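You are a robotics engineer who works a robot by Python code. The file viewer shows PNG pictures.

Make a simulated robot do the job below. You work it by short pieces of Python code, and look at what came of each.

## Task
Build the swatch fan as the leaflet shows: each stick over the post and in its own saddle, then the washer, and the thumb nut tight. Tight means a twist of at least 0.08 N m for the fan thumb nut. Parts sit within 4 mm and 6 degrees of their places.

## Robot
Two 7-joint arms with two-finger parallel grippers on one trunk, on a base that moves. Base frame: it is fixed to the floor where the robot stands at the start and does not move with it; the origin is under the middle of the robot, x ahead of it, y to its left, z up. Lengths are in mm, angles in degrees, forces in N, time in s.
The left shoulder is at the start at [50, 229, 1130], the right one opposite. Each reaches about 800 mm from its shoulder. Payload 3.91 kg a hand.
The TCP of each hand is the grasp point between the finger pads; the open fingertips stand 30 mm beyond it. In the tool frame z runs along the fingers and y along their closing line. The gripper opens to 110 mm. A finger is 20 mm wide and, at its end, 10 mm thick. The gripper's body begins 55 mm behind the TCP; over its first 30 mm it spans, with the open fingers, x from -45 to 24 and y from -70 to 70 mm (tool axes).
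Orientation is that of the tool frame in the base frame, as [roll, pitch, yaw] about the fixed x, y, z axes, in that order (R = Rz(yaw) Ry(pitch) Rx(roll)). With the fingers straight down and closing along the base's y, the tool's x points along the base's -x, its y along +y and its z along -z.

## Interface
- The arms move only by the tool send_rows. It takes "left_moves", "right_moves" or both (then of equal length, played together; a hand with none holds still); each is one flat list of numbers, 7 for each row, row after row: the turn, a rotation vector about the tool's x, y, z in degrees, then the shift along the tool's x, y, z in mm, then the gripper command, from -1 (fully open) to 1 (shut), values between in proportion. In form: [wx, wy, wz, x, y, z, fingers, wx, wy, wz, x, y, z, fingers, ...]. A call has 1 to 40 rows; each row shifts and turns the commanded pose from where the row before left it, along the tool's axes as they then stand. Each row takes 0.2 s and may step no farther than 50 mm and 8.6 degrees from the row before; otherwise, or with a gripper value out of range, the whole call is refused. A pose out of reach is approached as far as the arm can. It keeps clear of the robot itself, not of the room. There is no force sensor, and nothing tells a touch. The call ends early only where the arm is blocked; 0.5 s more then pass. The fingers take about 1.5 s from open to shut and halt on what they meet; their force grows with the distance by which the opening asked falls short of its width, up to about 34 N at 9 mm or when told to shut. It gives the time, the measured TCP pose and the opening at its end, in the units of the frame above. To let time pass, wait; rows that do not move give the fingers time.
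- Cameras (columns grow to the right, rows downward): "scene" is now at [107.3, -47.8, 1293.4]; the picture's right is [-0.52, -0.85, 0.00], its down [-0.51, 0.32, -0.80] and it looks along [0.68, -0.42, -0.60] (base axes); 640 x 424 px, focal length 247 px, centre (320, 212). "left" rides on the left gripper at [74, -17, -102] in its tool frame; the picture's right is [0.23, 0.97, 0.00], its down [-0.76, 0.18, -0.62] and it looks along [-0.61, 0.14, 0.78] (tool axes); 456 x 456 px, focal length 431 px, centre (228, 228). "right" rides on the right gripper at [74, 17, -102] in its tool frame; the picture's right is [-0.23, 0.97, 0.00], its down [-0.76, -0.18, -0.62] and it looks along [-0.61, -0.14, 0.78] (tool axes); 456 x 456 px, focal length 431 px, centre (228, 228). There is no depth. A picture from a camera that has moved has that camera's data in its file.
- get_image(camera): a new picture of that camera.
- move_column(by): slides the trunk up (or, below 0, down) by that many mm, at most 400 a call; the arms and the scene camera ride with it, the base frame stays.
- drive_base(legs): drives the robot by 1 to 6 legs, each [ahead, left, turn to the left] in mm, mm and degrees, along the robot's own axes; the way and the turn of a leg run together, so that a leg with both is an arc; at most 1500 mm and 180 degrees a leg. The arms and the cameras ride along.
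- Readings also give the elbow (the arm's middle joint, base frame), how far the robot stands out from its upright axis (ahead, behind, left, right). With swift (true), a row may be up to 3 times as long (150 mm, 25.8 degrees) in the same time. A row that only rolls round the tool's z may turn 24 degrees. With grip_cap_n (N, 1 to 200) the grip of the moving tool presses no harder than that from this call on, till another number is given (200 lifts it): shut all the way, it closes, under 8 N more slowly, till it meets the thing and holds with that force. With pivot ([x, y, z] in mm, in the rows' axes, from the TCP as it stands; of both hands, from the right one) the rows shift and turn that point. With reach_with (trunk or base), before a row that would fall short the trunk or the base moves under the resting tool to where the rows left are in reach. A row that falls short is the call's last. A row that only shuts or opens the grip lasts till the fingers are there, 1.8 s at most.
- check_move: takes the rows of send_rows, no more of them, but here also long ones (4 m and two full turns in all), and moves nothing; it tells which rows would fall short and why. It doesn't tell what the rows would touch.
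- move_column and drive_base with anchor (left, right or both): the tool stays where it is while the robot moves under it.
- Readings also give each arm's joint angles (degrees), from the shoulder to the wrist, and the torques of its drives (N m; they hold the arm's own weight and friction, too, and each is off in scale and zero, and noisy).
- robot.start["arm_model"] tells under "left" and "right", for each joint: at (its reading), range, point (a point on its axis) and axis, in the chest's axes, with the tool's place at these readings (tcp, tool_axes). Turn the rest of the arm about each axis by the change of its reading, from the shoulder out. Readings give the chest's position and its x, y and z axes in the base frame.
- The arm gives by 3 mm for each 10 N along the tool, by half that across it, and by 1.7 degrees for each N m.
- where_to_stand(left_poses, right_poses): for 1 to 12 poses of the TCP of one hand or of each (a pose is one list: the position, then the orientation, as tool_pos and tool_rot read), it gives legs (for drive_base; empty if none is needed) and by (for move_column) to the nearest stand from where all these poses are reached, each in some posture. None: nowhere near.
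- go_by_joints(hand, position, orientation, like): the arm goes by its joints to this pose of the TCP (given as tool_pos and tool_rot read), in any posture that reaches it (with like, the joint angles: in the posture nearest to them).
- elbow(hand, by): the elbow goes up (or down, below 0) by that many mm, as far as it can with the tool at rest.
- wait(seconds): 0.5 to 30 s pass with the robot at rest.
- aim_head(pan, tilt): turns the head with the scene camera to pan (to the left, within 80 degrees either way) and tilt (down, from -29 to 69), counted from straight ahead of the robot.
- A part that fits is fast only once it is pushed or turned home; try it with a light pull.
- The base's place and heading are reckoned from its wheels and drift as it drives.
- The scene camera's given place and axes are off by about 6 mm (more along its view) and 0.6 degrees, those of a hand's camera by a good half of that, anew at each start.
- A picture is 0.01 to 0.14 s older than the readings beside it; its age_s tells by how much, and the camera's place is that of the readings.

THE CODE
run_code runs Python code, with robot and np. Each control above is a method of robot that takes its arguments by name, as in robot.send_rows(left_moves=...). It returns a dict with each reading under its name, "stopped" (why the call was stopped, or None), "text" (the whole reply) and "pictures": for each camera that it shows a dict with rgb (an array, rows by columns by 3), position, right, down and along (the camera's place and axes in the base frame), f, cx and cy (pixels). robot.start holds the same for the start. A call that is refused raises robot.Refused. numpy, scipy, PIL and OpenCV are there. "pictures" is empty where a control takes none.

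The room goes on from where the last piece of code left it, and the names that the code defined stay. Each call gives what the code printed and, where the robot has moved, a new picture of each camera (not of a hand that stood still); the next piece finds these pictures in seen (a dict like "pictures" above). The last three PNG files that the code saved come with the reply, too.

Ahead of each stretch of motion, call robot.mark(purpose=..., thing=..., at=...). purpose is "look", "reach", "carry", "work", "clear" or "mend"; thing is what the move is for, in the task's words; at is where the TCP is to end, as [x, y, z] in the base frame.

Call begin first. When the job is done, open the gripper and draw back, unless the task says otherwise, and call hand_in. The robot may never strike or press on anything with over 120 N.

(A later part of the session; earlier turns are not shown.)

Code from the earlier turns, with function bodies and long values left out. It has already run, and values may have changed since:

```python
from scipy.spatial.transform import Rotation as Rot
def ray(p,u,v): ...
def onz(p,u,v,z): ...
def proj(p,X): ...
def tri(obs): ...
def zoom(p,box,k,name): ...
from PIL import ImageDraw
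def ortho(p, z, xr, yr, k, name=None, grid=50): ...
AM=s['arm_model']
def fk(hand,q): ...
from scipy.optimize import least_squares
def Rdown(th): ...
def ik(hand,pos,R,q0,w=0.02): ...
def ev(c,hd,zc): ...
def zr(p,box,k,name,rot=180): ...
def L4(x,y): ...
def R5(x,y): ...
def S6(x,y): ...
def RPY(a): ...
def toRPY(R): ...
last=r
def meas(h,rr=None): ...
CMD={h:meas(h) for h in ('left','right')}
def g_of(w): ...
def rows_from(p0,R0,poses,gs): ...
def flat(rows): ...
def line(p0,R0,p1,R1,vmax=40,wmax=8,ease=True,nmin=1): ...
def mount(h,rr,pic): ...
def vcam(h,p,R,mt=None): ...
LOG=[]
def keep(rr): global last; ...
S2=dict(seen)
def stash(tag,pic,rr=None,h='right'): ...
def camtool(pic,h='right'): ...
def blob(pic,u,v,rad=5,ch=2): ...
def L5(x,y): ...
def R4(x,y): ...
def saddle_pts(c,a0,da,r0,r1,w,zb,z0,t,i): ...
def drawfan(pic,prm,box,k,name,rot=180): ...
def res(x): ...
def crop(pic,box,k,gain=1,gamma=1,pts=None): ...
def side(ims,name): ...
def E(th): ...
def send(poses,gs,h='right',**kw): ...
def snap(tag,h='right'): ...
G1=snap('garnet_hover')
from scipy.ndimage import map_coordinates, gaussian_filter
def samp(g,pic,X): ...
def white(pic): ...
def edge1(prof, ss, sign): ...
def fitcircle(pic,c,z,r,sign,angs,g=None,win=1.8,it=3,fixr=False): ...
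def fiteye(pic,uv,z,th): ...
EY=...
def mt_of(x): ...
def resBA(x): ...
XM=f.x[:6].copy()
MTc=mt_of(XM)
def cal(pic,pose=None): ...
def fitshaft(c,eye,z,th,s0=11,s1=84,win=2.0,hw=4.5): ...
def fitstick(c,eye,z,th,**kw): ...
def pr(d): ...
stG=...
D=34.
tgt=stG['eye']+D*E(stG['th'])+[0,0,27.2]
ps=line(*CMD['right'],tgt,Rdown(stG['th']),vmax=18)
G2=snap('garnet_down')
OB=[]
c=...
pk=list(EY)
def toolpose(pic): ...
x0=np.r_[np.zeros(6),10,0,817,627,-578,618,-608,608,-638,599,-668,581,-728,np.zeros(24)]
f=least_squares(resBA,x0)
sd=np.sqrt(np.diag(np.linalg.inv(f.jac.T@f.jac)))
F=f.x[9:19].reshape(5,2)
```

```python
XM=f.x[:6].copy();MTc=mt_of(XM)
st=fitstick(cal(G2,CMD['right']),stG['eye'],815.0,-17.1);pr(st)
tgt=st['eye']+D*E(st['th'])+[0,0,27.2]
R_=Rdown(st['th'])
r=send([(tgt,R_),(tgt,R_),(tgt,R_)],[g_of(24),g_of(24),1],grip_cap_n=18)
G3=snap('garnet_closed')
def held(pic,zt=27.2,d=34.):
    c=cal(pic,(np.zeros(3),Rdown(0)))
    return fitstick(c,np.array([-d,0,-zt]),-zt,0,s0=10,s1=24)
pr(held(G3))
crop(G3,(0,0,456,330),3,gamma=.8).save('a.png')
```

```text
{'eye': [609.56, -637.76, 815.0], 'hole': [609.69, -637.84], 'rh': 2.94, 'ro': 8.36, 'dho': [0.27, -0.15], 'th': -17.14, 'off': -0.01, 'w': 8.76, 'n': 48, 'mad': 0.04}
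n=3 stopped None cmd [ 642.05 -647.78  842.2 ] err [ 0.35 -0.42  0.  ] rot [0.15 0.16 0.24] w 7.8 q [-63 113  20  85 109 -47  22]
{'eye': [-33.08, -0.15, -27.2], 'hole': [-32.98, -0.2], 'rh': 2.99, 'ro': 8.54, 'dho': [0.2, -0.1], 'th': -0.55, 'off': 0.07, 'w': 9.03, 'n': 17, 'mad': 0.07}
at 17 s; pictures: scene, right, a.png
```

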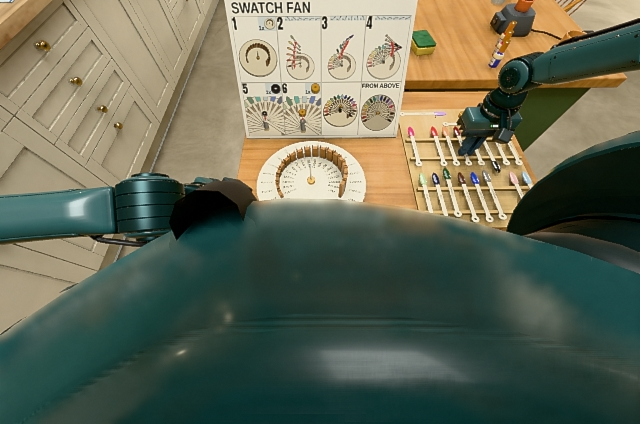

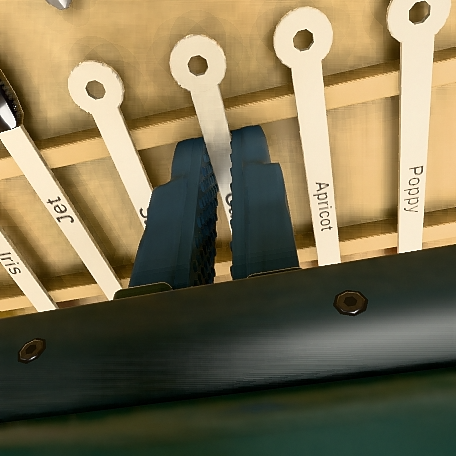

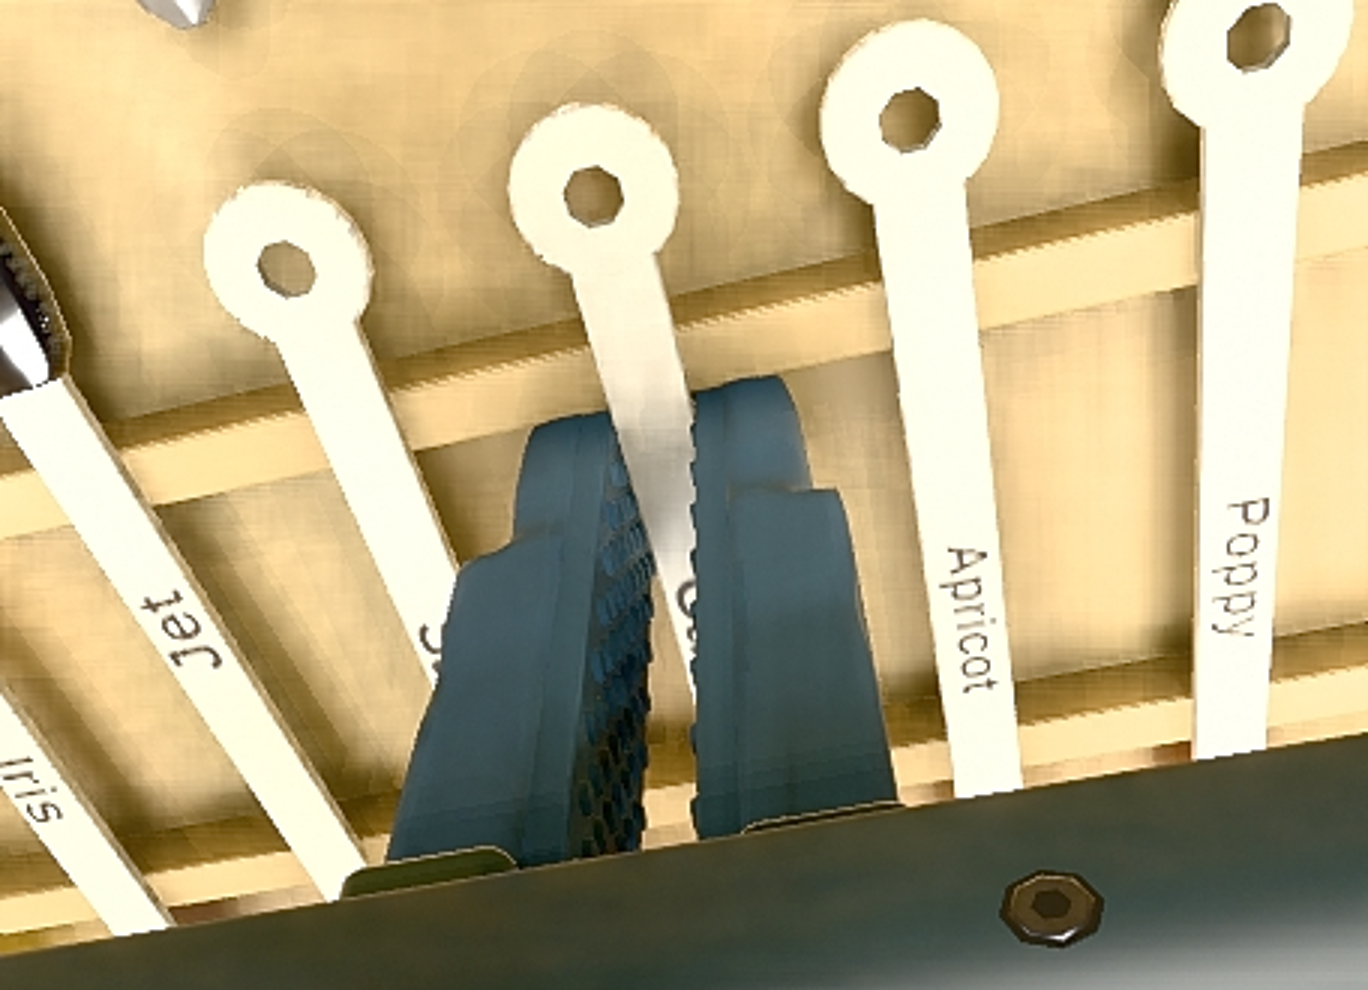

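```python
def sm(t): t=np.clip(t,0,1); return t*t*(3-2*t)
def arc(p0,th0,p1,th1,ztr,up=18.,down=12.,vmax=46,wmax=8.3):
    # rise, travel and sink in one flowing path; sampled so that each row is within the limits
    t=np.linspace(0,1,2001)
    s_=np.clip((t-0.08)/0.86,0,1); s_=0.55*s_+0.45*sm(s_)
    s_=gaussian_filter(s_,25,mode='nearest'); s_=(s_-s_[0])/(s_[-1]-s_[0])
    zu=1-(1-np.clip(t/0.30,0,1))**2; zd=(1-np.clip((1-t)/0.25,0,1))**2
    z=p0[2]+(ztr-p0[2])*zu+(p1[2]-ztr)*zd
    xy=p0[:2]+(p1[:2]-p0[:2])*s_[:,None];th=th0+(th1-th0)*s_
    for n in range(3,60):
        idx=np.round(np.linspace(0,2000,n+1)).astype(int)
        Pn=np.c_[xy[idx],z[idx]]
        if np.linalg.norm(np.diff(Pn,axis=0),axis=1).max()<=vmax and np.abs(np.diff(th[idx])).max()<=wmax: break
    return [(Pn[i],Rdown(th[idx[i]])) for i in range(1,n+1)]
def chk(poses,g,h='right'):
    rows=rows_from(*CMD[h],poses,[g]*len(poses))
    return robot.check_move(**{h+'_moves':flat(rows)})['text']
POST=np.array([680.,-238.,890.])
TH=[101.5-14*i for i in range(18)]
th=TH[0]
tgt=POST+32*E(th)-13*E(th+90);tgt[2]=POST[2]+14+25.5
ps=arc(CMD['right'][0],-17.14,tgt,th,938)
print(np.array([p_ for p_,_ in ps]));print(chk(ps,1))
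```

```text
[[ 642.05 -647.78  870.14]
 [ 642.52 -643.03  893.27]
 [ 644.15 -626.74  911.76]
 [ 646.09 -607.29  925.24]
 [ 648.31 -585.12  933.91]
 [ 650.75 -560.64  937.78]
 [ 653.41 -533.97  938.  ]
 [ 656.2  -506.07  938.  ]
 [ 659.1  -477.06  938.  ]
 [ 662.06 -447.37  938.  ]
 [ 665.09 -417.07  938.  ]
 [ 668.07 -387.21  938.  ]
 [ 671.   -357.87  938.  ]
 [ 673.84 -329.45  938.  ]
 [ 676.57 -302.09  938.  ]
 [ 679.1  -276.76  937.98]
 [ 681.41 -253.57  937.52]
 [ 683.48 -232.93  936.44]
 [ 685.26 -215.07  934.73]
 [ 686.33 -204.36  932.42]
 [ 686.36 -204.05  929.5 ]]
right hand would fall short: row 16, 17, 18, 19, 20 (row 16: joint 1, 2 at its end (1 is at the shoulder); short by 23.0 mm and 6.0 degrees; another posture of the arm reaches the last pose; with reach_with the robot looks for a place from which the rows are in reach)
at 17 s; pictures: scene
```

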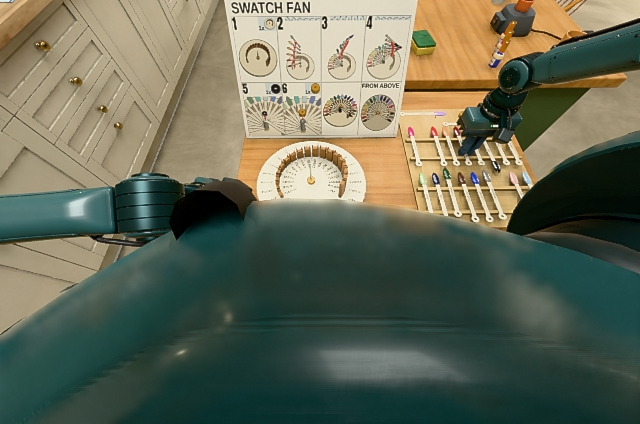

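```python
p0,R0=CMD['right']
tgt=p0+[0,0,75]
robot.mark(purpose="carry",thing="Garnet stick",at=list(map(float,tgt)))
r=send(line(p0,R0,tgt,R0,vmax=32),1)
print(r['text'])
G4=snap('garnet_lift');pr(held(G4,25.3))
th=TH[0]
hov=POST+32*E(th)-13*E(th+90);hov[2]=POST[2]+14+25.5
def travel(p0,th0,p1,th1,n,zmid=None):
    out=[]
    for t in np.arange(1,n+1)/n:
        s_=0.55*t+0.45*sm(t);p_=p0+(p1-p0)*s_
        if zmid: p_[2]+=zmid*np.sin(np.pi*t)
        out.append((p_,Rdown(th0+(th1-th0)*s_)))
    return out
for n,zm in((19,10),(38,10),(19,80)):
    print(n,zm,chk(travel(CMD['right'][0],-17.14,hov,th,n,zm),1))
```

```text
n=3 stopped None cmd [ 642.05 -647.78  917.2 ] err [ 1.15 -0.92  0.2 ] rot [0.09 0.29 0.14] w 7.7 q [-43 109  13  91 105 -60  23]
clock: 17.7
left_tool_pos: [577.0, -105.8, 926.9]
left_tool_rot: [179.8, 34.0, 125.2]
left_width: 110.2
left_joint angles: [76.9, 40.1, -102.3, 135.3, -138.1, 59.4, -128.5]
left_joint torques: [9.84, -1.38, 3.07, 1.34, -0.42, -0.28, -0.08]
left_elbow: [537.6, 274.9, 1130.9]
right_tool_pos: [643.2, -648.7, 917.4]
right_tool_rot: [-180.0, -0.3, 163.0]
right_width: 7.7
right_joint angles: [-42.7, 108.9, 13.4, 91.1, 105.4, -60.0, 23.3]
right_joint torques: [7.97, 9.18, 5.15, -1.91, 0.05, 0.05, -0.1]
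right_elbow: [381.8, -658.6, 1254.0]
right joints allow a turn about the tool's z of: [180.0, -190.0]
trunk travel left (down, up): [-409.0, 94.0]
robot x, y, heading: [245.2, -138.5, 0.1]
stands out: [445.0, 295.0, 477.0, 581.0]
chest position: [244.2, -138.1, 1190.6]
chest axes: [[1.0, 0.0018, -0.0001], [-0.0018, 1.0, 0.0], [0.0001, 0.0, 1.0]]
head pan, tilt: [-18.0, 62.1]
{'eye': [-33.78, 0.11, -25.3], 'hole': [-33.6, 0.05], 'rh': 3.01, 'ro': 8.36, 'dho': [0.37, -0.12], 'th': 0.46, 'off': -0.26, 'w': 8.65, 'n': 17, 'mad': 0.05}
19 10 right hand would fall short: row 15, 16, 17, 18, 19 (row 15: joint 1, 2 at its end (1 is at the shoulder); short by 25.0 mm and 6.0 degrees; another posture of the arm reaches the last pose; with reach_with the robot looks for a place from which the rows are in reach)
38 10 right hand would fall short: row 29, 30, 31, 32, 33, 34, 35, 36, 37, 38 (row 29: joint 1, 2 at its end (1 is at the shoulder); short by 13.0 mm and 3.0 degrees; another posture of the arm reaches the last pose; with reach_with the robot looks for a place from which the rows are in reach)
19 80 right hand would fall short: row 16, 17, 18, 19 (row 16: joint 1, 2 at its end (1 is at the shoulder); short by 25.0 mm and 6.0 degrees; another posture of the arm reaches the last pose; with reach_with the robot looks for a place from which the rows are in reach)
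at 18 s; pictures: scene, right
```

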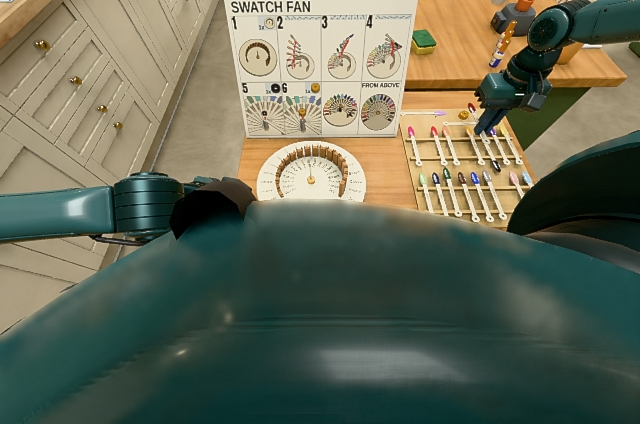

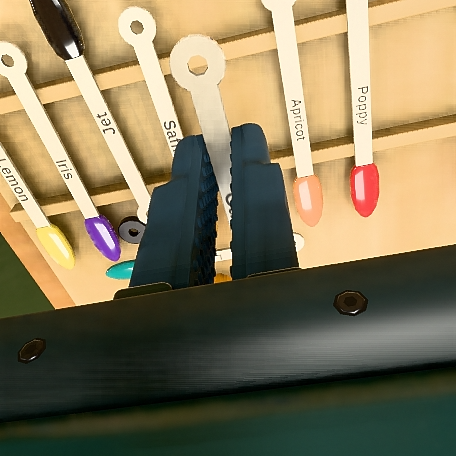

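```python
def jac(h,q):
    t,R,pts,ax=fk(h,q)
    return np.array([np.r_[np.cross(ax[i],t-pts[i]),ax[i]*200] for i in range(7)]).T*np.pi/180,t,R
def nullv(h,q):
    J,_,_=jac(h,q);v=np.linalg.svd(J)[2][-1];return v
qh=np.array(AM['right']['at']);rg=np.array(AM['right']['range'])
for L in LOG[2:]:
    q=np.array(L['right_joint angles']);v=nullv('right',q);v*=np.sign(v[5])
    print(q,v,'home',round(v@(q-qh),1),'zero',round(v@q,1),'mid',round(v@(q-rg.mean(1)),1),'elbow',np.array(L['right_elbow'])-L['chest position'])
qh=np.array(AM['left']['at'])
for L in LOG:
    q=np.array(L['left_joint angles']);v=nullv('left',q);v*=np.sign(v[5])
    print(q,v,'home',round(v@(q-qh),1),'zero',round(v@q,1),'mid',round(v@(q-rg.mean(1)),1))
```

```text
[-49.3 108.2  15.3  91.4 103.3 -55.   24.3] [ 0.31  0.36 -0.67 -0.    0.42  0.37 -0.11] home -10.8 zero 33.5 mid -4.8 elbow [ 138.9 -519.8   52.2]
[-62.2 112.7  19.5  85.9 107.9 -47.4  21.7] [ 0.3   0.33 -0.66 -0.    0.48  0.34 -0.15] home -3.8 zero 37.2 mid 1.3 elbow [ 172.3 -511.7   39.7]
[-63.4 113.4  20.   85.3 108.8 -47.1  21.7] [ 0.3   0.32 -0.66 -0.    0.48  0.34 -0.16] home -2.9 zero 38.0 mid 2.4 elbow [ 174.3 -511.    41.9]
[-42.7 108.9  13.4  91.1 105.4 -60.   23.3] [ 0.28  0.38 -0.65 -0.    0.44  0.38 -0.12] home -8.4 zero 40.9 mid 3.2 elbow [ 137.6 -520.5   63.4]
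[  77.4   40.  -102.   135.6 -137.5   59.8 -128.5] [-0.6   0.1   0.6  -0.    0.03  0.33 -0.41] home 3.6 zero -34.9 mid -9.8
[  77.2   40.1 -102.1  135.5 -137.7   59.6 -128.5] [-0.6   0.1   0.6  -0.    0.03  0.32 -0.41] home 3.6 zero -35.0 mid -10.0
[  76.7   40.  -102.4  135.2 -138.4   59.3 -128.5] [-0.6   0.1   0.6  -0.    0.03  0.32 -0.42] home 3.9 zero -34.7 mid -9.9
[  76.7   40.  -102.5  135.2 -138.5   59.3 -128.5] [-0.6   0.1   0.6  -0.    0.03  0.32 -0.42] home 3.9 zero -34.7 mid -10.0
[  76.7   40.  -102.4  135.2 -138.4   59.3 -128.5] [-0.6   0.1   0.6  -0.    0.03  0.32 -0.42] home 3.9 zero -34.7 mid -9.9
[  76.9   40.1 -102.3  135.3 -138.1   59.4 -128.5] [-0.6   0.1   0.6  -0.    0.03  0.32 -0.42] home 3.7 zero -35.0 mid -10.1
at 18 s; pictures: none, as the robot has not moved
```

```python
rg=np.array(AM['right']['range']);REF={'home':np.array(AM['right']['at']),'mid':rg.mean(1)}
def simrow(q,pos,R,ref,gain=0.35,it=4):
    for k in range(it):
        J,t,Rr=jac('right',q)
        e=np.r_[pos-t,200*Rot.from_matrix(R@Rr.T).as_rotvec()]
        free=np.ones(7,bool)
        for rep in range(3):
            Jf=J*free;Jp=Jf.T@np.linalg.inv(Jf@Jf.T+0.01*np.eye(6))
            dq=Jp@e+(np.eye(7)*free-Jp@Jf)@(ref-q)*gain/it*(k<it-1)
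            qn=q+dq;bad=(qn<rg[:,0])|(qn>rg[:,1])
            if not (bad&free).any(): break
            free&=~bad
        q=np.clip(qn,rg[:,0],rg[:,1])
    t,Rr,_,_=fk('right',q)
    return q,np.linalg.norm(np.r_[pos-t,200*Rot.from_matrix(R@Rr.T).as_rotvec()])
PICK=dict(Garnet=(642,-648,-17),Poppy=(661,-587,-17),Apricot=(652,-617,-17),Saffron=(633,-679,-17),Lemon=(605,-770,-17),Sage=(528,-490,-17),Forest=(522,-553,-17),Lagoon=(740,-693,-107),Mist=(454,-735,-17),Cobalt=(491,-612,-17),Ink=(519,-520,-17),Iris=(614,-740,-17),Lilac=(810,-605,-107),Fuchsia=(679,-526,-17),Blush=(463,-705,-17),Cocoa=(500,-582,-17),Pebble=(485,-643,-17),Jet=(655,-720,-200))
NAMES=list(PICK)
def simall(chest,hd,ref,q,names=NAMES,verbose=True):
    Rb=Rot.from_euler('z',hd,degrees=True).as_matrix();cur=None;res_=[]
    for nm in names:
        i=NAMES.index(nm);x,y,a=PICK[nm];pk_=np.array([x,y,842.]);pl=POST+34*E(TH[i]);pl[2]=857+2.5*i
        up=pl.copy();up[2]=930
        if cur is None:
            q,_=ik('right',Rb.T@(pk_-chest),Rb.T@Rdown(a),q);path=[]
        else: path=[(cur[0]*[1,1,0]+[0,0,930],Rdown(cur[1]))]+travel(cur[0]*[1,1,0]+[0,0,930],cur[1],pk_+[0,0,45],a,16,15)
        path+=[(pk_+[0,0,20],Rdown(a))]+[(pk_,Rdown(a))]*4
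        n1=len(path)
        path+=arc(pk_,a,up,TH[i],938)+[((up+pl)/2,Rdown(TH[i]))]+[(pl,Rdown(TH[i]))]*4
        em=0;jm=0
        for j,(p_,R_) in enumerate(path):
            qo=q;q,e=simrow(q,Rb.T@(p_-chest),Rb.T@R_,ref);em=max(em,e);jm=max(jm,np.abs(q-qo).max())
            if j==n1-1: qp=q
        cur=(pl,TH[i]);res_.append(em)
        if verbose: print('  %-8s'%nm,np.round(qp).astype(int),np.round(q).astype(int),'err %.0f step %.0f'%(em,jm))
    return np.round(res_).astype(int)
for zc in (1190,1280):
    for k,ref in REF.items():
        print(zc,k);simall(np.array([244.5,-138,zc]),0,ref,np.array([20,65,-30,90,65,-85,25.]))
```

```text
1190 home
  Garnet   [ 10  59  -7  86  59 -92  17] [  32    8  -40   96   29 -115  -55] err 0 step 10
  Poppy    [  18   21   20   91   14 -115   -3] [  33    8  -40   95   29 -115  -43] err 0 step 27
  Apricot  [  19   20   26   89    9 -115  -11] [  34    7  -39   93   28 -115  -30] err 0 step 40
  Saffron  [  16   31   26   82   20 -110  -12] [  36    8  -39   92   30 -114  -16] err 0 step 25
  Lemon    [  13   47   22   66   36 -100  -16] [  36    7  -37   91   28 -115   -4] err 0 step 22
  Sage     [-13  75 -14 127  61 -78  57] [  37    8  -38   90   30 -114   10] err 0 step 22
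  Forest   [-47  79  19 121  68 -70  46] [-64 147  40 112  99 -37  49] err 95 step 19
  Lagoon   [-66 133   5  69 143 -38  93] [-65 147  40 110  99 -38  62] err 86 step 16
  Mist     [ -8 112 -56  98 123 -29  -6] [-64 147  39 111 100 -38  75] err 83 step 12
  Cobalt   [-37 127 -32 117 100 -14  39] [-59 146  35 113 102 -36  88] err 91 step 13
  Ink      [-43 118  -9 126  73 -34  71] [-61 146  37 113 101 -38 102] err 81 step 14
  Iris     [-66 106  23  72 113 -52   3] [-64 147  40 110 100 -41 117] err 61 step 13
  Lilac    [-66 146   7  74 139 -33 109] [-64 147  39 111 100 -42 131] err 63 step 10
  Fuchsia  [-66 132  19  94 111 -39  43] [-62 146  37 114 100 -40 146] err 59 step 14
  Blush    [-14 115 -51 103 118 -25   3] [-60 147  36 115 100 -40 161] err 57 step 21
  Cocoa    [-48 141 -28 121 100  -1  51] [-64 146  39 111 106 -43 166] err 49 step 18
  Pebble   [-28 121 -37 113 106 -19  26] [-64 146  38 108 117 -42 167] err 60 step 17
  Jet      [-66 128  -1  68 152 -41 172] [-65 144  38 107 122 -41 172] err 78 step 9
1190 mid
  Garnet   [ 17  69 -25  86  70 -82  22] [  49   21  -63   96   52 -101  -39] err 0 step 4
  Poppy    [ 19  61 -24  91  63 -89  29] [  48   19  -61   95   50 -103  -27] err 0 step 9
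  Apricot  [ 17  64 -22  89  65 -86  25] [  47   18  -58   93   48 -104  -16] err 0 step 9
  Saffron  [ 12  69 -18  82  70 -82  16] [  45   17  -54   92   46 -106   -5] err 0 step 9
  Lemon    [  9  69 -10  66  71 -82  -2] [  44   15  -51   91   44 -107    6] err 0 step 9
  Sage     [  8  83 -39 127  64 -70  62] [  43   15  -48   90   42 -109   18] err 0 step 17
  Forest   [  9  94 -46 121  73 -57  51] [  42   14  -45   90   39 -110   29] err 0 step 17
  Lagoon   [ 43  31  16  48  10 -98  75] [  40   13  -41   91   37 -112   41] err 0 step 43
  Mist     [ 27 107 -77  98 104 -41   3] [  39   13  -39   92   35 -114   53] err 0 step 17
  Cobalt   [ 13 104 -58 117  81 -44  39] [  38   13  -37   93   34 -115   65] err 0 step 17
  Ink      [  8  90 -43 126  68 -62  58] [  38   15  -38   95   36 -115   81] err 0 step 17
  Iris     [  8  69  -9  72  70 -83   4] [  38   17  -38   97   38 -115   96] err 0 step 15
  Lilac    [ 53  21  12  38   3 -94  83] [  38   20  -40   99   41 -115  112] err 0 step 33
  Fuchsia  [ 23  52 -25  94  56 -95  36] [  38   21  -40  101   42 -115  128] err 0 step 12
  Blush    [ 23 107 -73 103  99 -40  12] [  38   23  -42  104   45 -114  144] err 0 step 17
  Cocoa    [ 11 101 -53 121  76 -48  47] [  39   24  -44  105   47 -114  161] err 0 step 12
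  Pebble   [ 15 105 -62 113  87 -42  31] [  33   22  -37  107   41 -115  167] err 34 step 15
  Jet      [  40   17   53   68  -23 -104  142] [  11  -21   -6  112  -24 -114  133] err 62 step 18
1280 home
  Garnet   [  9  45  -2  74  45 -86   7] [  13  -20   -8   86  -18 -102  -92] err 0 step 15
  Poppy    [ 70 -10 110  80 -73 -64 -60] [  76  -20  141   41 -114  -66 -107] err 141 step 12
  Apricot  [ 83   3 132  77 -93 -48 -65] [  78  -22  141   43 -115  -65  -92] err 140 step 11
  Saffron  [ 78  10 126  70 -90 -54 -67] [  76  -21  137   40 -112  -67  -78] err 130 step 12
  Lemon    [ 66  23 114  52 -80 -66 -65] [  74  -19  144   27 -135  -71  -45] err 130 step 17
  Sage     [  79  -19  144   27 -164  -95   26] [  75  -19  144   27 -137  -71  -31] err 315 step 10
  Forest   [  79  -19  144   27 -163  -94   26] [  75  -19  144   27 -138  -71  -16] err 356 step 10
  Lagoon   [  74  -19  144   27 -161  -73  119] [  76  -19  144   27 -139  -71   -2] err 394 step 11
  Mist     [  80  -19  144   27 -161  -96   25] [  76  -19  144   27 -140  -72   13] err 534 step 9
  Cobalt   [  79  -19  144   27 -162  -95   25] [  76  -19  144   27 -141  -73   28] err 417 step 8
  Ink      [  80  -19  144   27 -163  -95   25] [  76  -19  144   27 -142  -73   42] err 342 step 8
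  Iris     [  79  -19  144   27 -161  -88   26] [  76  -19  144   27 -143  -74   56] err 468 step 8
  Lilac    [ 63  18  77   9 -64 -67  77] [ 66 -21  93  35 -80 -87  49] err 270 step 31
  Fuchsia  [  74  -21  145   35 -163  -67   29] [  80  -21  145   35 -141  -72   80] err 234 step 59
  Blush    [  77  -21  145   35 -163  -87   25] [  79  -21  145   35 -141  -73   94] err 466 step 7
  Cocoa    [  75  -21  145   35 -164  -85   26] [  79  -21  145   35 -141  -74  108] err 348 step 8
  Pebble   [  76  -21  145   35 -164  -87   26] [  79  -21  145   35 -140  -75  122] err 405 step 8
  Jet      [ 73  17 122  54 -92 -59 125] [  87  -18  141   62 -111  -69   99] err 433 step 45
1280 mid
  Garnet   [ 15  59 -27  74  63 -74  16] [ 40  18 -63  86  43 -91 -46] err 0 step 7
  Poppy    [ 15  50 -21  80  52 -82  22] [ 39  16 -60  84  41 -93 -34] err 0 step 10
  Apricot  [ 13  52 -19  77  54 -80  18] [ 38  15 -57  83  39 -94 -23] err 0 step 10
  Saffron  [ 11  55 -14  70  58 -78   8] [ 37  13 -53  82  36 -95 -12] err 0 step 10
  Lemon    [ 14  54  -4  52  55 -78 -12] [ 35  12 -49  81  34 -97  -1] err 0 step 10
  Sage     [ -3  68 -35 115  51 -69  56] [ 35  11 -46  80  32 -98  11] err 0 step 10
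  Forest   [ -4  78 -38 110  61 -57  49] [ 33  10 -42  80  29 -99  22] err 0 step 10
  Lagoon   [ 48  30  15  24   8 -78  73] [  29    6  -33   81   21 -103   29] err 0 step 11
  Mist     [-30  42  35  87  50 -84 -11] [  29    7  -32   82   20 -103   42] err 0 step 12
  Cobalt   [-35  51  15 106  52 -77  20] [  27    6  -29   84   18 -105   53] err 0 step 12
  Ink      [-14  69 -23 114  53 -66  50] [  25    4  -25   86   15 -106   64] err 0 step 9
  Iris     [ 11  52  -1  59  52 -80  -6] [  21   -1  -17   88    5 -109   71] err 0 step 9
  Lilac    [ 59  22   8  10   4 -70  83] [  17  -20    2   90  -20 -107   64] err 16 step 54
  Fuchsia  [ 14  29  -4  83  30 -95  17] [  18   -4  -13   93    1 -111   95] err 0 step 11
  Blush    [-31  42  32  92  50 -83  -5] [  16   -6  -11   95   -3 -112  106] err 0 step 33
  Cocoa    [  -9    6   39  109   10 -105  -18] [  14   -9   -9   97   -7 -112  117] err 31 step 27
  Pebble   [ -15   19   39  101   24 -100  -15] [  12  -12   -7   99  -11 -113  128] err 28 step 32
  Jet      [ 42  15  65  54 -31 -87 140] [  11  -23    0  100  -24 -110  132] err 21 step 18
at 18 s; pictures: none, as the robot has not moved
```

```python
robot.mark(purpose="carry",thing="Garnet stick",at=list(map(float,CMD['right'][0])))
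r=keep(robot.elbow(hand='right',by=-130))
print(r['text'])
print(chk(travel(CMD['right'][0],-17.14,hov,th,19,10),1))
```

```text
clock: 18.9
left_tool_pos: [576.8, -106.0, 927.0]
left_tool_rot: [179.9, 34.1, 125.0]
left_width: 110.2
left_joint angles: [77.4, 40.1, -102.0, 135.6, -137.5, 59.7, -128.5]
left_joint torques: [10.23, -1.27, 3.05, 1.38, -0.45, -0.32, -0.08]
left_elbow: [536.0, 276.5, 1130.2]
right_tool_pos: [643.0, -649.2, 917.1]
right_tool_rot: [-180.0, -0.3, 163.0]
right_width: 7.7
right_joint angles: [-59.7, 100.0, 40.3, 91.3, 94.9, -70.5, 25.2]
right_joint torques: [8.33, 7.03, 5.32, -0.72, 0.03, 0.04, -0.07]
right_elbow: [359.8, -670.0, 1205.7]
right hand out of reach, approached as far as the arm can: row 1
trunk travel left (down, up): [-409.0, 94.0]
robot x, y, heading: [245.2, -138.6, 0.1]
stands out: [445.0, 295.0, 477.0, 587.0]
chest position: [244.8, -137.4, 1186.5]
chest axes: [[1.0, 0.0018, 0.0001], [-0.0018, 1.0, 0.0002], [-0.0001, -0.0002, 1.0]]
head pan, tilt: [-18.0, 62.1]
right hand would fall short: row 15, 16, 17, 18, 19 (row 15: joint 1, 2 at its end (1 is at the shoulder); short by 25.0 mm and 6.0 degrees; another posture of the arm reaches the last pose; with reach_with the robot looks for a place from which the rows are in reach)
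at 19 s; pictures: scene
```

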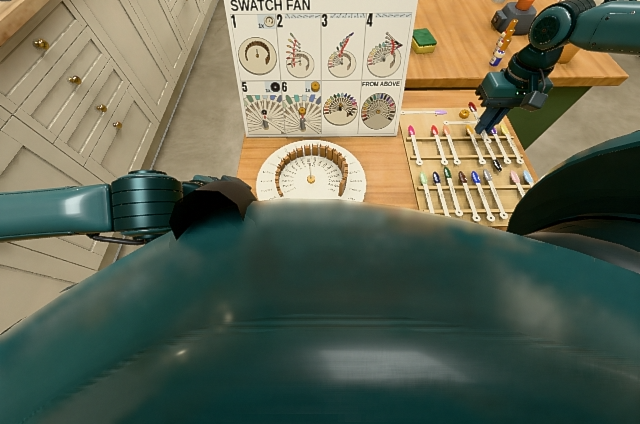

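```python
ch=np.array(last['chest position']);q0=np.array(last['right_joint angles'])
def jpath(q0,q1,n=10):
    for t in np.linspace(0,1,n+1):
        tt,Rr,pts,_=fk('right',q0+(q1-q0)*t);tt=tt+ch
        print(np.round(tt),'tip',np.round(tt+Rr@[-96,0,26]),'eye',np.round(tt+Rr@[42,0,26]),'tilt',round(np.degrees(np.arccos(-Rr[2,2]))))
for tp,a in (([686,-215,950],101.5),([670,-330,950],70),([650,-520,950],10)):
    q1,e=ik('right',np.array(tp)-ch,Rdown(a),[70,25,-80,95,70,-88,-20]);print(tp,q1,e);jpath(q0,q1)
```

```text
[686, -215, 950] [ 90.44  27.52 -98.92 100.17  88.83 -81.34 -28.78] 0.00022396008833364546
[ 642. -649.  917.] tip [ 733. -677.  890.] eye [ 601. -636.  891.] tilt 0
[ 609. -668.  907.] tip [ 701. -695.  879.] eye [ 569. -655.  882.] tilt 3
[ 589. -657.  882.] tip [ 682. -678.  853.] eye [ 549. -643.  858.] tilt 8
[ 588. -617.  854.] tip [ 683. -625.  825.] eye [ 547. -604.  830.] tilt 15
[ 604. -554.  833.] tip [ 700. -543.  810.] eye [ 562. -544.  809.] tilt 23
[ 630. -476.  830.] tip [ 722. -442.  815.] eye [ 588. -473.  804.] tilt 28
[ 654. -394.  844.] tip [ 735. -336.  840.] eye [ 616. -400.  814.] tilt 31
[ 670. -319.  870.] tip [ 731. -240.  874.] eye [ 638. -335.  836.] tilt 30
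[ 676. -260.  899.] tip [ 709. -166.  904.] eye [ 656. -286.  863.] tilt 25
[ 679. -224.  926.] tip [ 683. -125.  921.] eye [ 672. -259.  891.] tilt 14
code30:6: RuntimeWarning: invalid value encountered in arccos
  print(np.round(tt),'tip',np.round(tt+Rr@[-96,0,26]),'eye',np.round(tt+Rr@[42,0,26]),'tilt',round(np.degrees(np.arccos(-Rr[2,2]))))
Traceback (most recent call last):
  File "code30", line 8, in <module>
    q1,e=ik('right',np.array(tp)-ch,Rdown(a),[70,25,-80,95,70,-88,-20]);print(tp,q1,e);jpath(q0,q1)
                                                                                       ~~~~~^^^^^^^
  File "code30", line 6, in jpath
    print(np.round(tt),'tip',np.round(tt+Rr@[-96,0,26]),'eye',np.round(tt+Rr@[42,0,26]),'tilt',round(np.degrees(np.arccos(-Rr[2,2]))))
                                                                                               ~~~~~^^^^^^^^^^^^^^^^^^^^^^^^^^^^^^^^^
ValueError: cannot convert float NaN to integer
at 19 s; pictures: none, as the robot has not moved
```

```python
def jpath(q0,q1,n=8):
    for t in np.linspace(0,1,n+1):
        tt,Rr,pts,_=fk('right',q0+(q1-q0)*t);tt=tt+ch
        print('   ',np.round(tt),'tip',np.round(tt+Rr@[-96,0,26]),'eye',np.round(tt+Rr@[42,0,26]),'tilt',round(np.degrees(np.arccos(min(1,-Rr[2,2])))))
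for tp,a in (([645,-590,950],-5),([648,-520,950],12)):
    for seed in ([10,65,-20,100,70,-90,25],):
        q1,e=ik('right',np.array(tp)-ch,Rdown(a),seed);print(tp,q1,e);jpath(q0,q1)
for zc in (1215,1240):
    print(zc);simall(np.array([244.5,-138,zc]),0,REF['mid'],np.array([20,65,-30,90,65,-85,25.]))
```

```text
[645, -590, 950] [ 32.25  76.12 -31.44 101.2   78.8  -93.77  23.18] 0.012478495323883681
    [ 642. -649.  917.] tip [ 733. -677.  890.] eye [ 601. -636.  891.] tilt 0
    [ 628. -664.  928.] tip [ 719. -695.  902.] eye [ 588. -652.  902.] tilt 1
    [ 616. -672.  934.] tip [ 706. -704.  908.] eye [ 576. -659.  909.] tilt 2
    [ 608. -672.  936.] tip [ 698. -704.  909.] eye [ 567. -659.  910.] tilt 2
    [ 605. -665.  935.] tip [ 695. -695.  907.] eye [ 564. -653.  910.] tilt 1
    [ 608. -652.  934.] tip [ 699. -679.  906.] eye [ 567. -640.  909.] tilt 1
    [ 616. -634.  935.] tip [ 709. -656.  907.] eye [ 575. -624.  910.] tilt 1
    [ 629. -613.  940.] tip [ 723. -628.  913.] eye [ 587. -606.  915.] tilt 1
    [ 645. -590.  950.] tip [ 741. -598.  924.] eye [ 603. -586.  924.] tilt 0
[648, -520, 950] [ 39.77  70.36 -38.86 108.72  76.56 -97.15  18.4 ] 0.015458870234983721
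    [ 642. -649.  917.] tip [ 733. -677.  890.] eye [ 601. -636.  891.] tilt 0
    [ 623. -661.  926.] tip [ 714. -690.  899.] eye [ 582. -649.  901.] tilt 1
    [ 608. -663.  928.] tip [ 699. -691.  900.] eye [ 567. -652.  903.] tilt 2
    [ 599. -655.  926.] tip [ 690. -680.  896.] eye [ 557. -644.  902.] tilt 2
    [ 597. -638.  922.] tip [ 690. -657.  892.] eye [ 555. -628.  899.] tilt 3
    [ 603. -613.  921.] tip [ 697. -625.  890.] eye [ 561. -606.  897.] tilt 4
    [ 615. -584.  924.] tip [ 710. -586.  894.] eye [ 572. -581.  900.] tilt 4
    [ 631. -552.  933.] tip [ 726. -543.  905.] eye [ 588. -554.  908.] tilt 3
    [ 648. -520.  950.] tip [ 742. -500.  924.] eye [ 607. -529.  924.] tilt 0
1215
  Garnet   [ 15  66 -24  83  68 -80  20] [ 46  20 -64  94  50 -99 -41] err 0 step 4
  Poppy    [ 18  58 -23  88  60 -87  28] [  45   19  -61   92   48 -100  -29] err 0 step 9
  Apricot  [ 16  61 -22  86  62 -85  24] [  44   17  -58   91   46 -102  -18] err 0 step 9
  Saffron  [ 11  65 -17  79  67 -81  14] [  43   16  -54   89   43 -103   -7] err 0 step 9
  Lemon    [  9  64  -7  63  66 -82  -4] [  41   15  -51   89   41 -105    5] err 0 step 9
  Sage     [  5  79 -39 124  60 -69  61] [  40   14  -48   88   39 -106   16] err 0 step 10
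  Forest   [  6  90 -45 119  69 -56  52] [  39   13  -44   88   36 -108   27] err 0 step 12
  Lagoon   [ 43  30  17  43   9 -93  74] [  37   11  -39   89   32 -110   37] err 0 step 36
  Mist     [ 22 104 -76  95 104 -37   3] [  35   11  -36   90   30 -111   49] err 0 step 20
  Cobalt   [  9 100 -57 115  78 -43  41] [  34   11  -34   91   28 -113   61] err 0 step 20
  Ink      [  4  87 -42 123  64 -61  58] [  32   10  -31   93   26 -115   73] err 0 step 20
  Iris     [  8  63  -6  69  64 -83   1] [  32   12  -32   95   28 -115   89] err 0 step 21
  Lilac    [ 53  21  12  33   2 -89  83] [  32   15  -34   97   31 -115  105] err 0 step 42
  Fuchsia  [ 21  49 -24  91  52 -93  33] [  32   17  -36   99   34 -115  122] err 0 step 16
  Blush    [-29  39  42 101  47 -98  -7] [  33   19  -38  102   37 -114  139] err 1 step 32
  Cocoa    [  7  97 -52 118  73 -47  48] [  32   20  -39  104   38 -115  154] err 0 step 14
  Pebble   [ 11 102 -61 110  84 -40  32] [  32   21  -40  105   39 -115  170] err 17 step 21
  Jet      [  41   16   57   65  -26 -100  141] [  11  -21   -5  109  -22 -113  134] err 53 step 15
1240
  Garnet   [ 15  64 -26  80  66 -78  19] [ 44  20 -64  91  47 -96 -43] err 0 step 5
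  Poppy    [ 16  55 -23  85  57 -85  26] [ 43  18 -61  90  45 -97 -31] err 0 step 10
  Apricot  [ 14  58 -21  83  59 -83  22] [ 41  16 -57  88  43 -99 -20] err 0 step 10
  Saffron  [ 11  61 -16  76  63 -80  12] [  40   15  -54   87   41 -100   -8] err 0 step 9
  Lemon    [ 11  60  -6  59  62 -81  -7] [  39   14  -50   86   38 -102    2] err 0 step 9
  Sage     [  1  75 -37 121  57 -69  59] [  38   13  -47   85   36 -103   14] err 0 step 9
  Forest   [  2  86 -43 115  66 -56  51] [  37   12  -44   85   33 -105   25] err 0 step 11
  Lagoon   [ 44  30  18  38   8 -88  73] [  33    9  -37   86   27 -108   34] err 0 step 27
  Mist     [ 17 100 -73  92 104 -34   3] [  33   10  -36   87   27 -108   47] err 0 step 23
  Cobalt   [  5  96 -55 111  75 -42  42] [  31    9  -32   89   24 -110   58] err 0 step 22
  Ink      [ -1  82 -39 119  61 -61  57] [  28    7  -28   90   20 -112   69] err 0 step 24
  Iris     [  9  59  -5  66  60 -82  -1] [  26    6  -25   93   18 -114   80] err 0 step 26
  Lilac    [ 55  21  12  24   2 -82  83] [  20  -20    2   95  -22 -114   63] err 23 step 40
  Fuchsia  [  16   15   14   88   10 -108    3] [  25   10  -27   97   22 -115  112] err 27 step 42
  Blush    [-30  40  39  98  48 -92  -6] [  25   12  -29   99   24 -115  129] err 0 step 20
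  Cocoa    [-34  51  18 115  52 -85  25] [  26   15  -32  101   28 -115  146] err 0 step 17
  Pebble   [-33  43  29 107  50 -90   9] [  26   16  -34  103   29 -115  163] err 6 step 14
  Jet      [ 41  15  60  61 -27 -95 141] [  10  -20   -5  106  -21 -112  135] err 44 step 14
at 19 s; pictures: none, as the robot has not moved
```

```python
tp=np.array([648,-520,950.]);a=12
q1,e=ik('right',tp-ch,Rdown(a),[10,65,-20,100,70,-90,25])
robot.mark(purpose="carry",thing="Garnet stick",at=list(map(float,hov)))
r=keep(robot.go_by_joints(hand='right',position=list(map(float,tp)),orientation=[180,0,180+a-360],like=[float(x) for x in q1]))
CMD['right']=(tp,Rdown(a))
print(r['text'])
ps=travel(tp,a,hov,th,14,6)
print(chk(ps,1))
G5=snap('garnet_mid');pr(held(G5,25.3))
```

```text
clock: 23.3
left_tool_pos: [577.1, -105.9, 927.3]
left_tool_rot: [179.9, 34.0, 125.1]
left_width: 110.2
left_joint angles: [77.7, 39.9, -102.7, 135.4, -137.8, 59.2, -128.2]
left_joint torques: [10.3, -1.04, 3.13, 1.45, -0.41, -0.31, -0.1]
left_elbow: [536.9, 276.4, 1131.5]
right_tool_pos: [647.6, -519.6, 950.6]
right_tool_rot: [-179.9, -0.1, -168.1]
right_width: 7.7
right_joint angles: [39.1, 70.2, -38.3, 108.6, 76.2, -97.2, 18.4]
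right_joint torques: [8.26, 7.08, 5.95, 0.91, -0.02, -0.05, -0.04]
right_elbow: [380.8, -650.1, 1105.1]
trunk travel left (down, up): [-409.0, 94.0]
robot x, y, heading: [245.2, -138.5, 0.1]
stands out: [451.0, 295.0, 477.0, 586.0]
chest position: [244.6, -137.9, 1188.9]
chest axes: [[1.0, 0.0018, 0.0], [-0.0018, 1.0, 0.0], [0.0, 0.0, 1.0]]
head pan, tilt: [-18.0, 62.1]
every row is in reach
{'eye': [-33.72, -0.07, -25.3], 'hole': [-33.6, -0.05], 'rh': 2.96, 'ro': 8.27, 'dho': [0.25, 0.03], 'th': 1.06, 'off': -0.32, 'w': 8.54, 'n': 17, 'mad': 0.05}
at 23 s; pictures: scene, right
```

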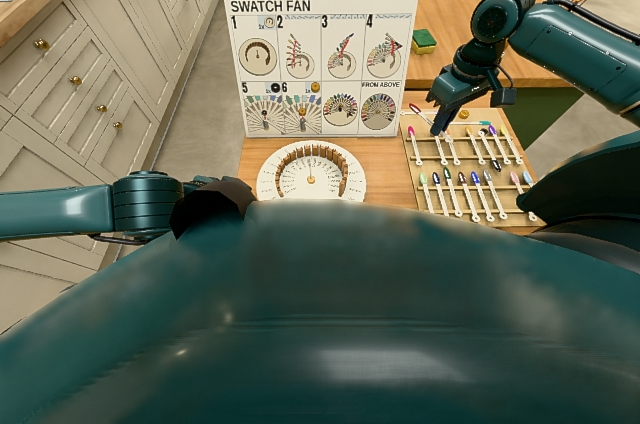

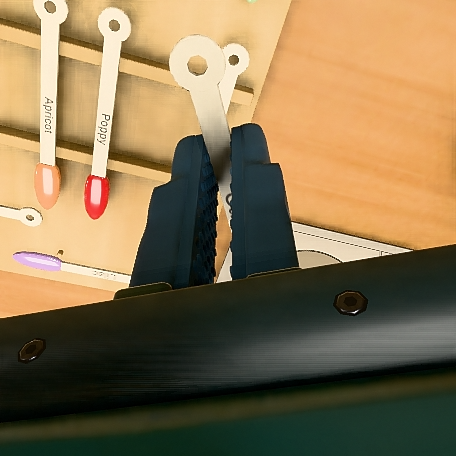

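```python
r=send(ps,1)
print(r['right_elbow'],r['chest position'])
H1=snap('garnet_hov');H1L=snap('garnet_hov','left')
pr(held(H1,25.3))
c=cal(H1)
side([crop(H1,(130,0,310,170),5,pts=[proj(c,POST),proj(c,POST-[0,0,59])]),crop(H1L,(150,130,350,330),4).rotate(180)],'a.png')
```

```text
n=14 stopped None cmd [ 686.36 -204.05  929.5 ] err [ 0.44 -0.35  0.  ] rot [-0.37 -0.18 -0.2 ] w 7.7 q [  65   24  -72   98   68 -100  -32]
[563.4, -471.7, 1072.8] [244.6, -137.2, 1189.1]
{'eye': [-33.81, -0.0, -25.3], 'hole': [-33.72, 0.04], 'rh': 3.17, 'ro': 8.11, 'dho': [0.18, 0.08], 'th': 0.19, 'off': -0.01, 'w': 8.25, 'n': 15, 'mad': 0.06}
at 27 s; pictures: scene, right, a.png
```

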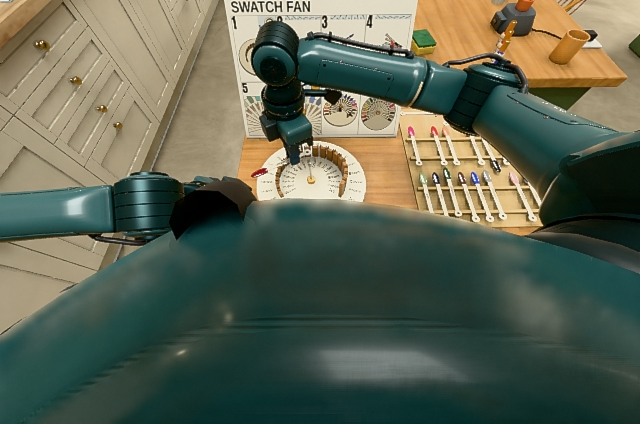

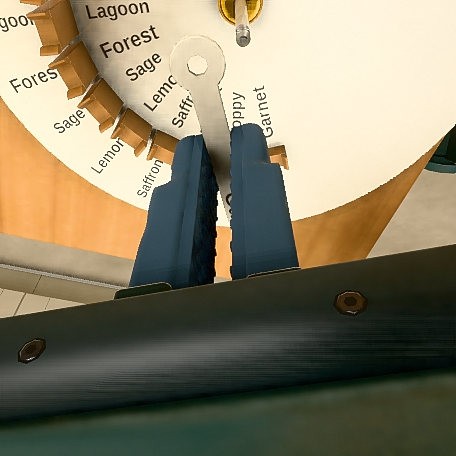

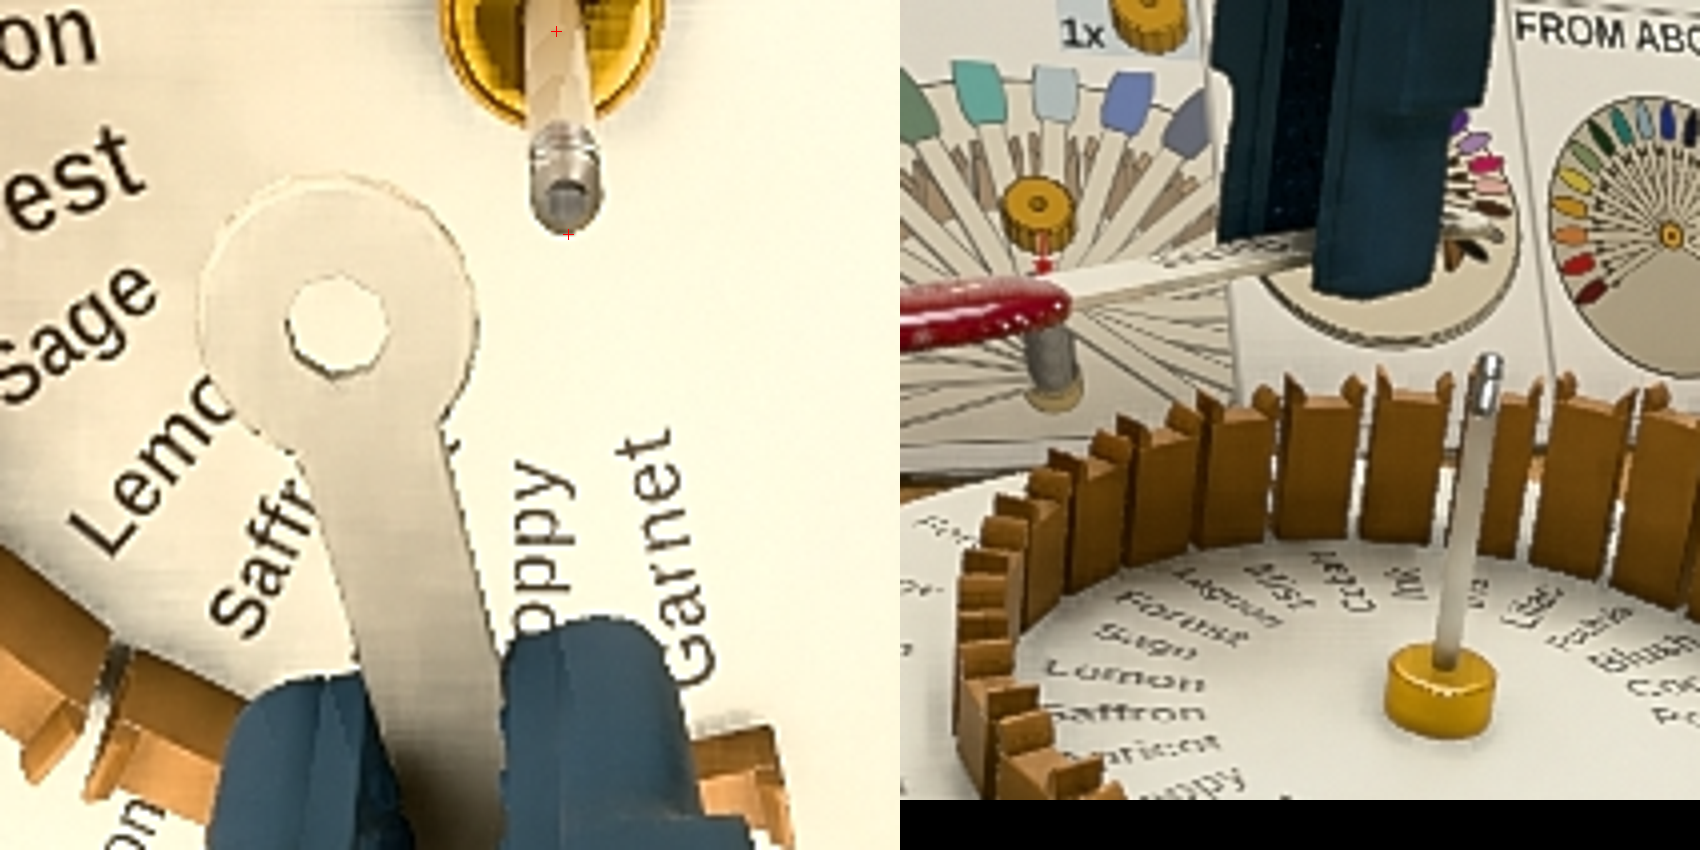

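```python
side([crop(H1,(222,0,266,56),16),crop(H1L,(186,225,236,285),15).rotate(180)],'a.png')
cc=cal(H1,CMD['right'])
for z in (882,884,886,888,890): print(z,onz(cc,242.9,39.5,z))
print(H1L['position'],S2['left']['position'],proj(H1L,[679.55,-237.1,889.77]))
for z in (826,828,831):
    print(z,fitcircle(cc,onz(cc,240,5,z),z,10.5,+1,TH[0]+np.r_[np.arange(-110,-25,4),np.arange(25,110,4)],g=cc['rgb'][...,2].astype(float)))
```

```text
882 [ 678.94 -237.86  882.  ]
884 [ 678.98 -238.4   884.  ]
886 [ 679.01 -238.94  886.  ]
888 [ 679.05 -239.49  888.  ]
890 [ 679.09 -240.03  890.  ]
[494.2 -19.1 971.7] [494.5 -20.  970.6] [202.33 240.34]
826 (array([ 679.13, -238.71]), np.float64(9.892451158615783), np.float64(0.09773276642100104), 34)
828 (array([ 679.15, -239.09]), np.float64(9.797521784069675), np.float64(0.0951934896023916), 34)
831 (array([ 679.19, -239.67]), np.float64(9.654068464815941), np.float64(0.09197945815270714), 34)
at 27 s; pictures: a.png
```

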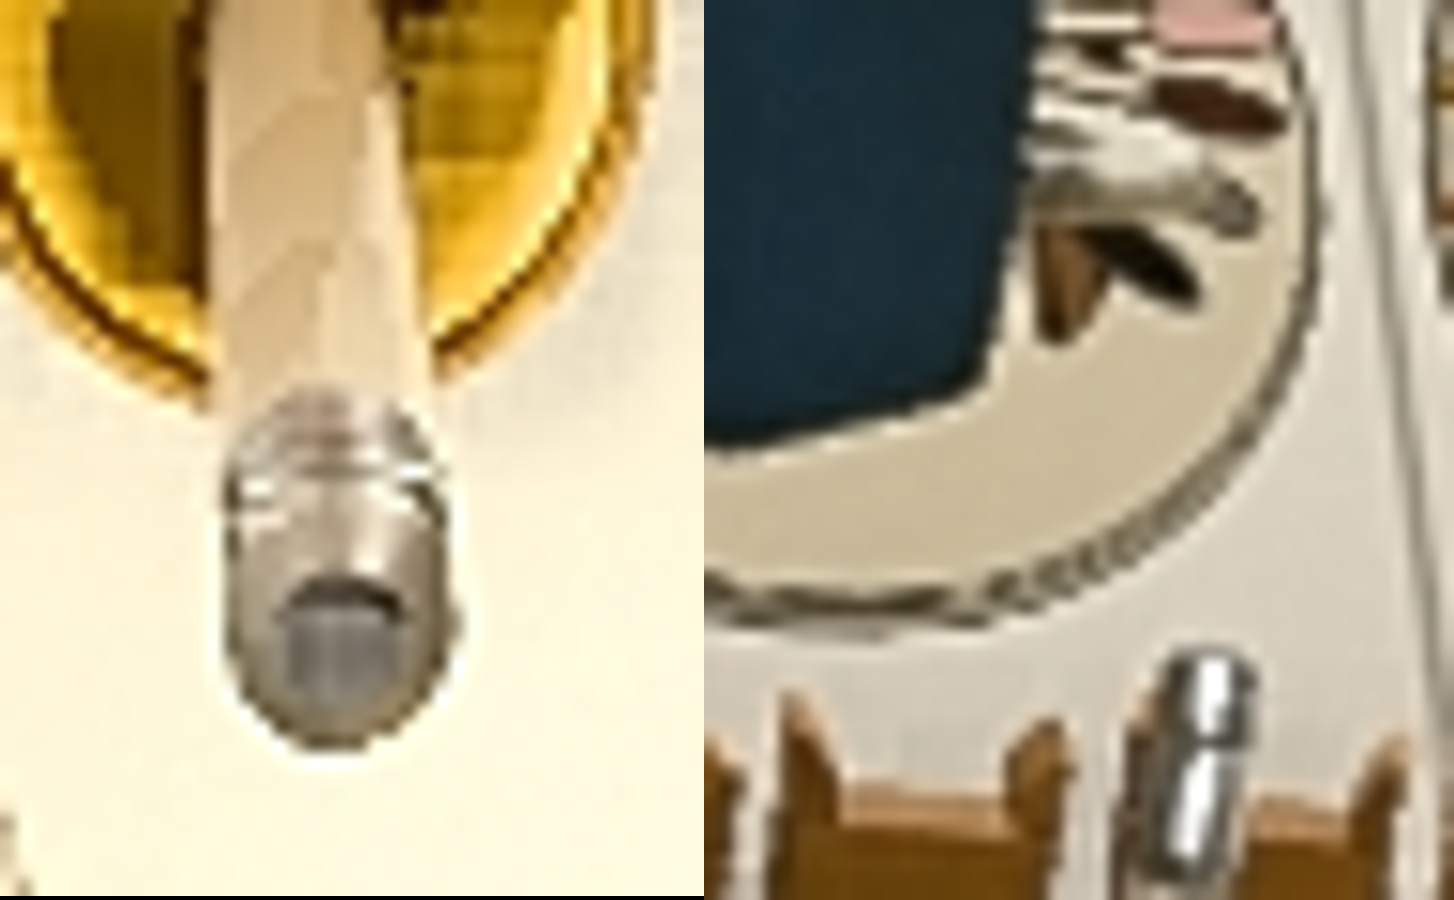

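```python
POST=np.array([679.05,-238.5,885.])
tgt=POST+33.75*E(th);tgt[2]=885+3+26.55
r=send(line(*CMD['right'],tgt,Rdown(th),vmax=10),1)
H2=snap('garnet_al');H2L=snap('garnet_al','left')
def toolcam(pic): return cal(pic,(np.zeros(3),Rdown(0)))
def circ(d,c,ctr,rad,box,k,col):
    pts=[tuple((proj(c,np.array(ctr)+rad*E(a))+.5-box[:2])*k) for a in range(0,361,10)]
    d.line(pts,fill=col)
def alview(H,HL,eye,h,name='a.png'):
    c=toolcam(H);uv=proj(c,eye);box=np.array([int(uv[0])-32,0,int(uv[0])+40,100]);k=9
    im=crop(H,tuple(box),k);d=ImageDraw.Draw(im)
    tip=np.array(eye)-[0,0,1.25+h]
    circ(d,c,tip,1.4,box,k,(255,0,0))
    side([im,crop(HL,(166,195,256,285),10).rotate(180)],name)
alview(H2,H2L,[-33.75,0,-25.3],3)
```

```text
n=3 stopped None cmd [ 672.32 -205.43  914.55] err [ 0.28  0.83 -0.45] rot [-0.25 -0.26 -0.3 ] w 7.7 q [ 63  25 -73 101  67 -99 -31]
at 28 s; pictures: scene, right, a.png
```

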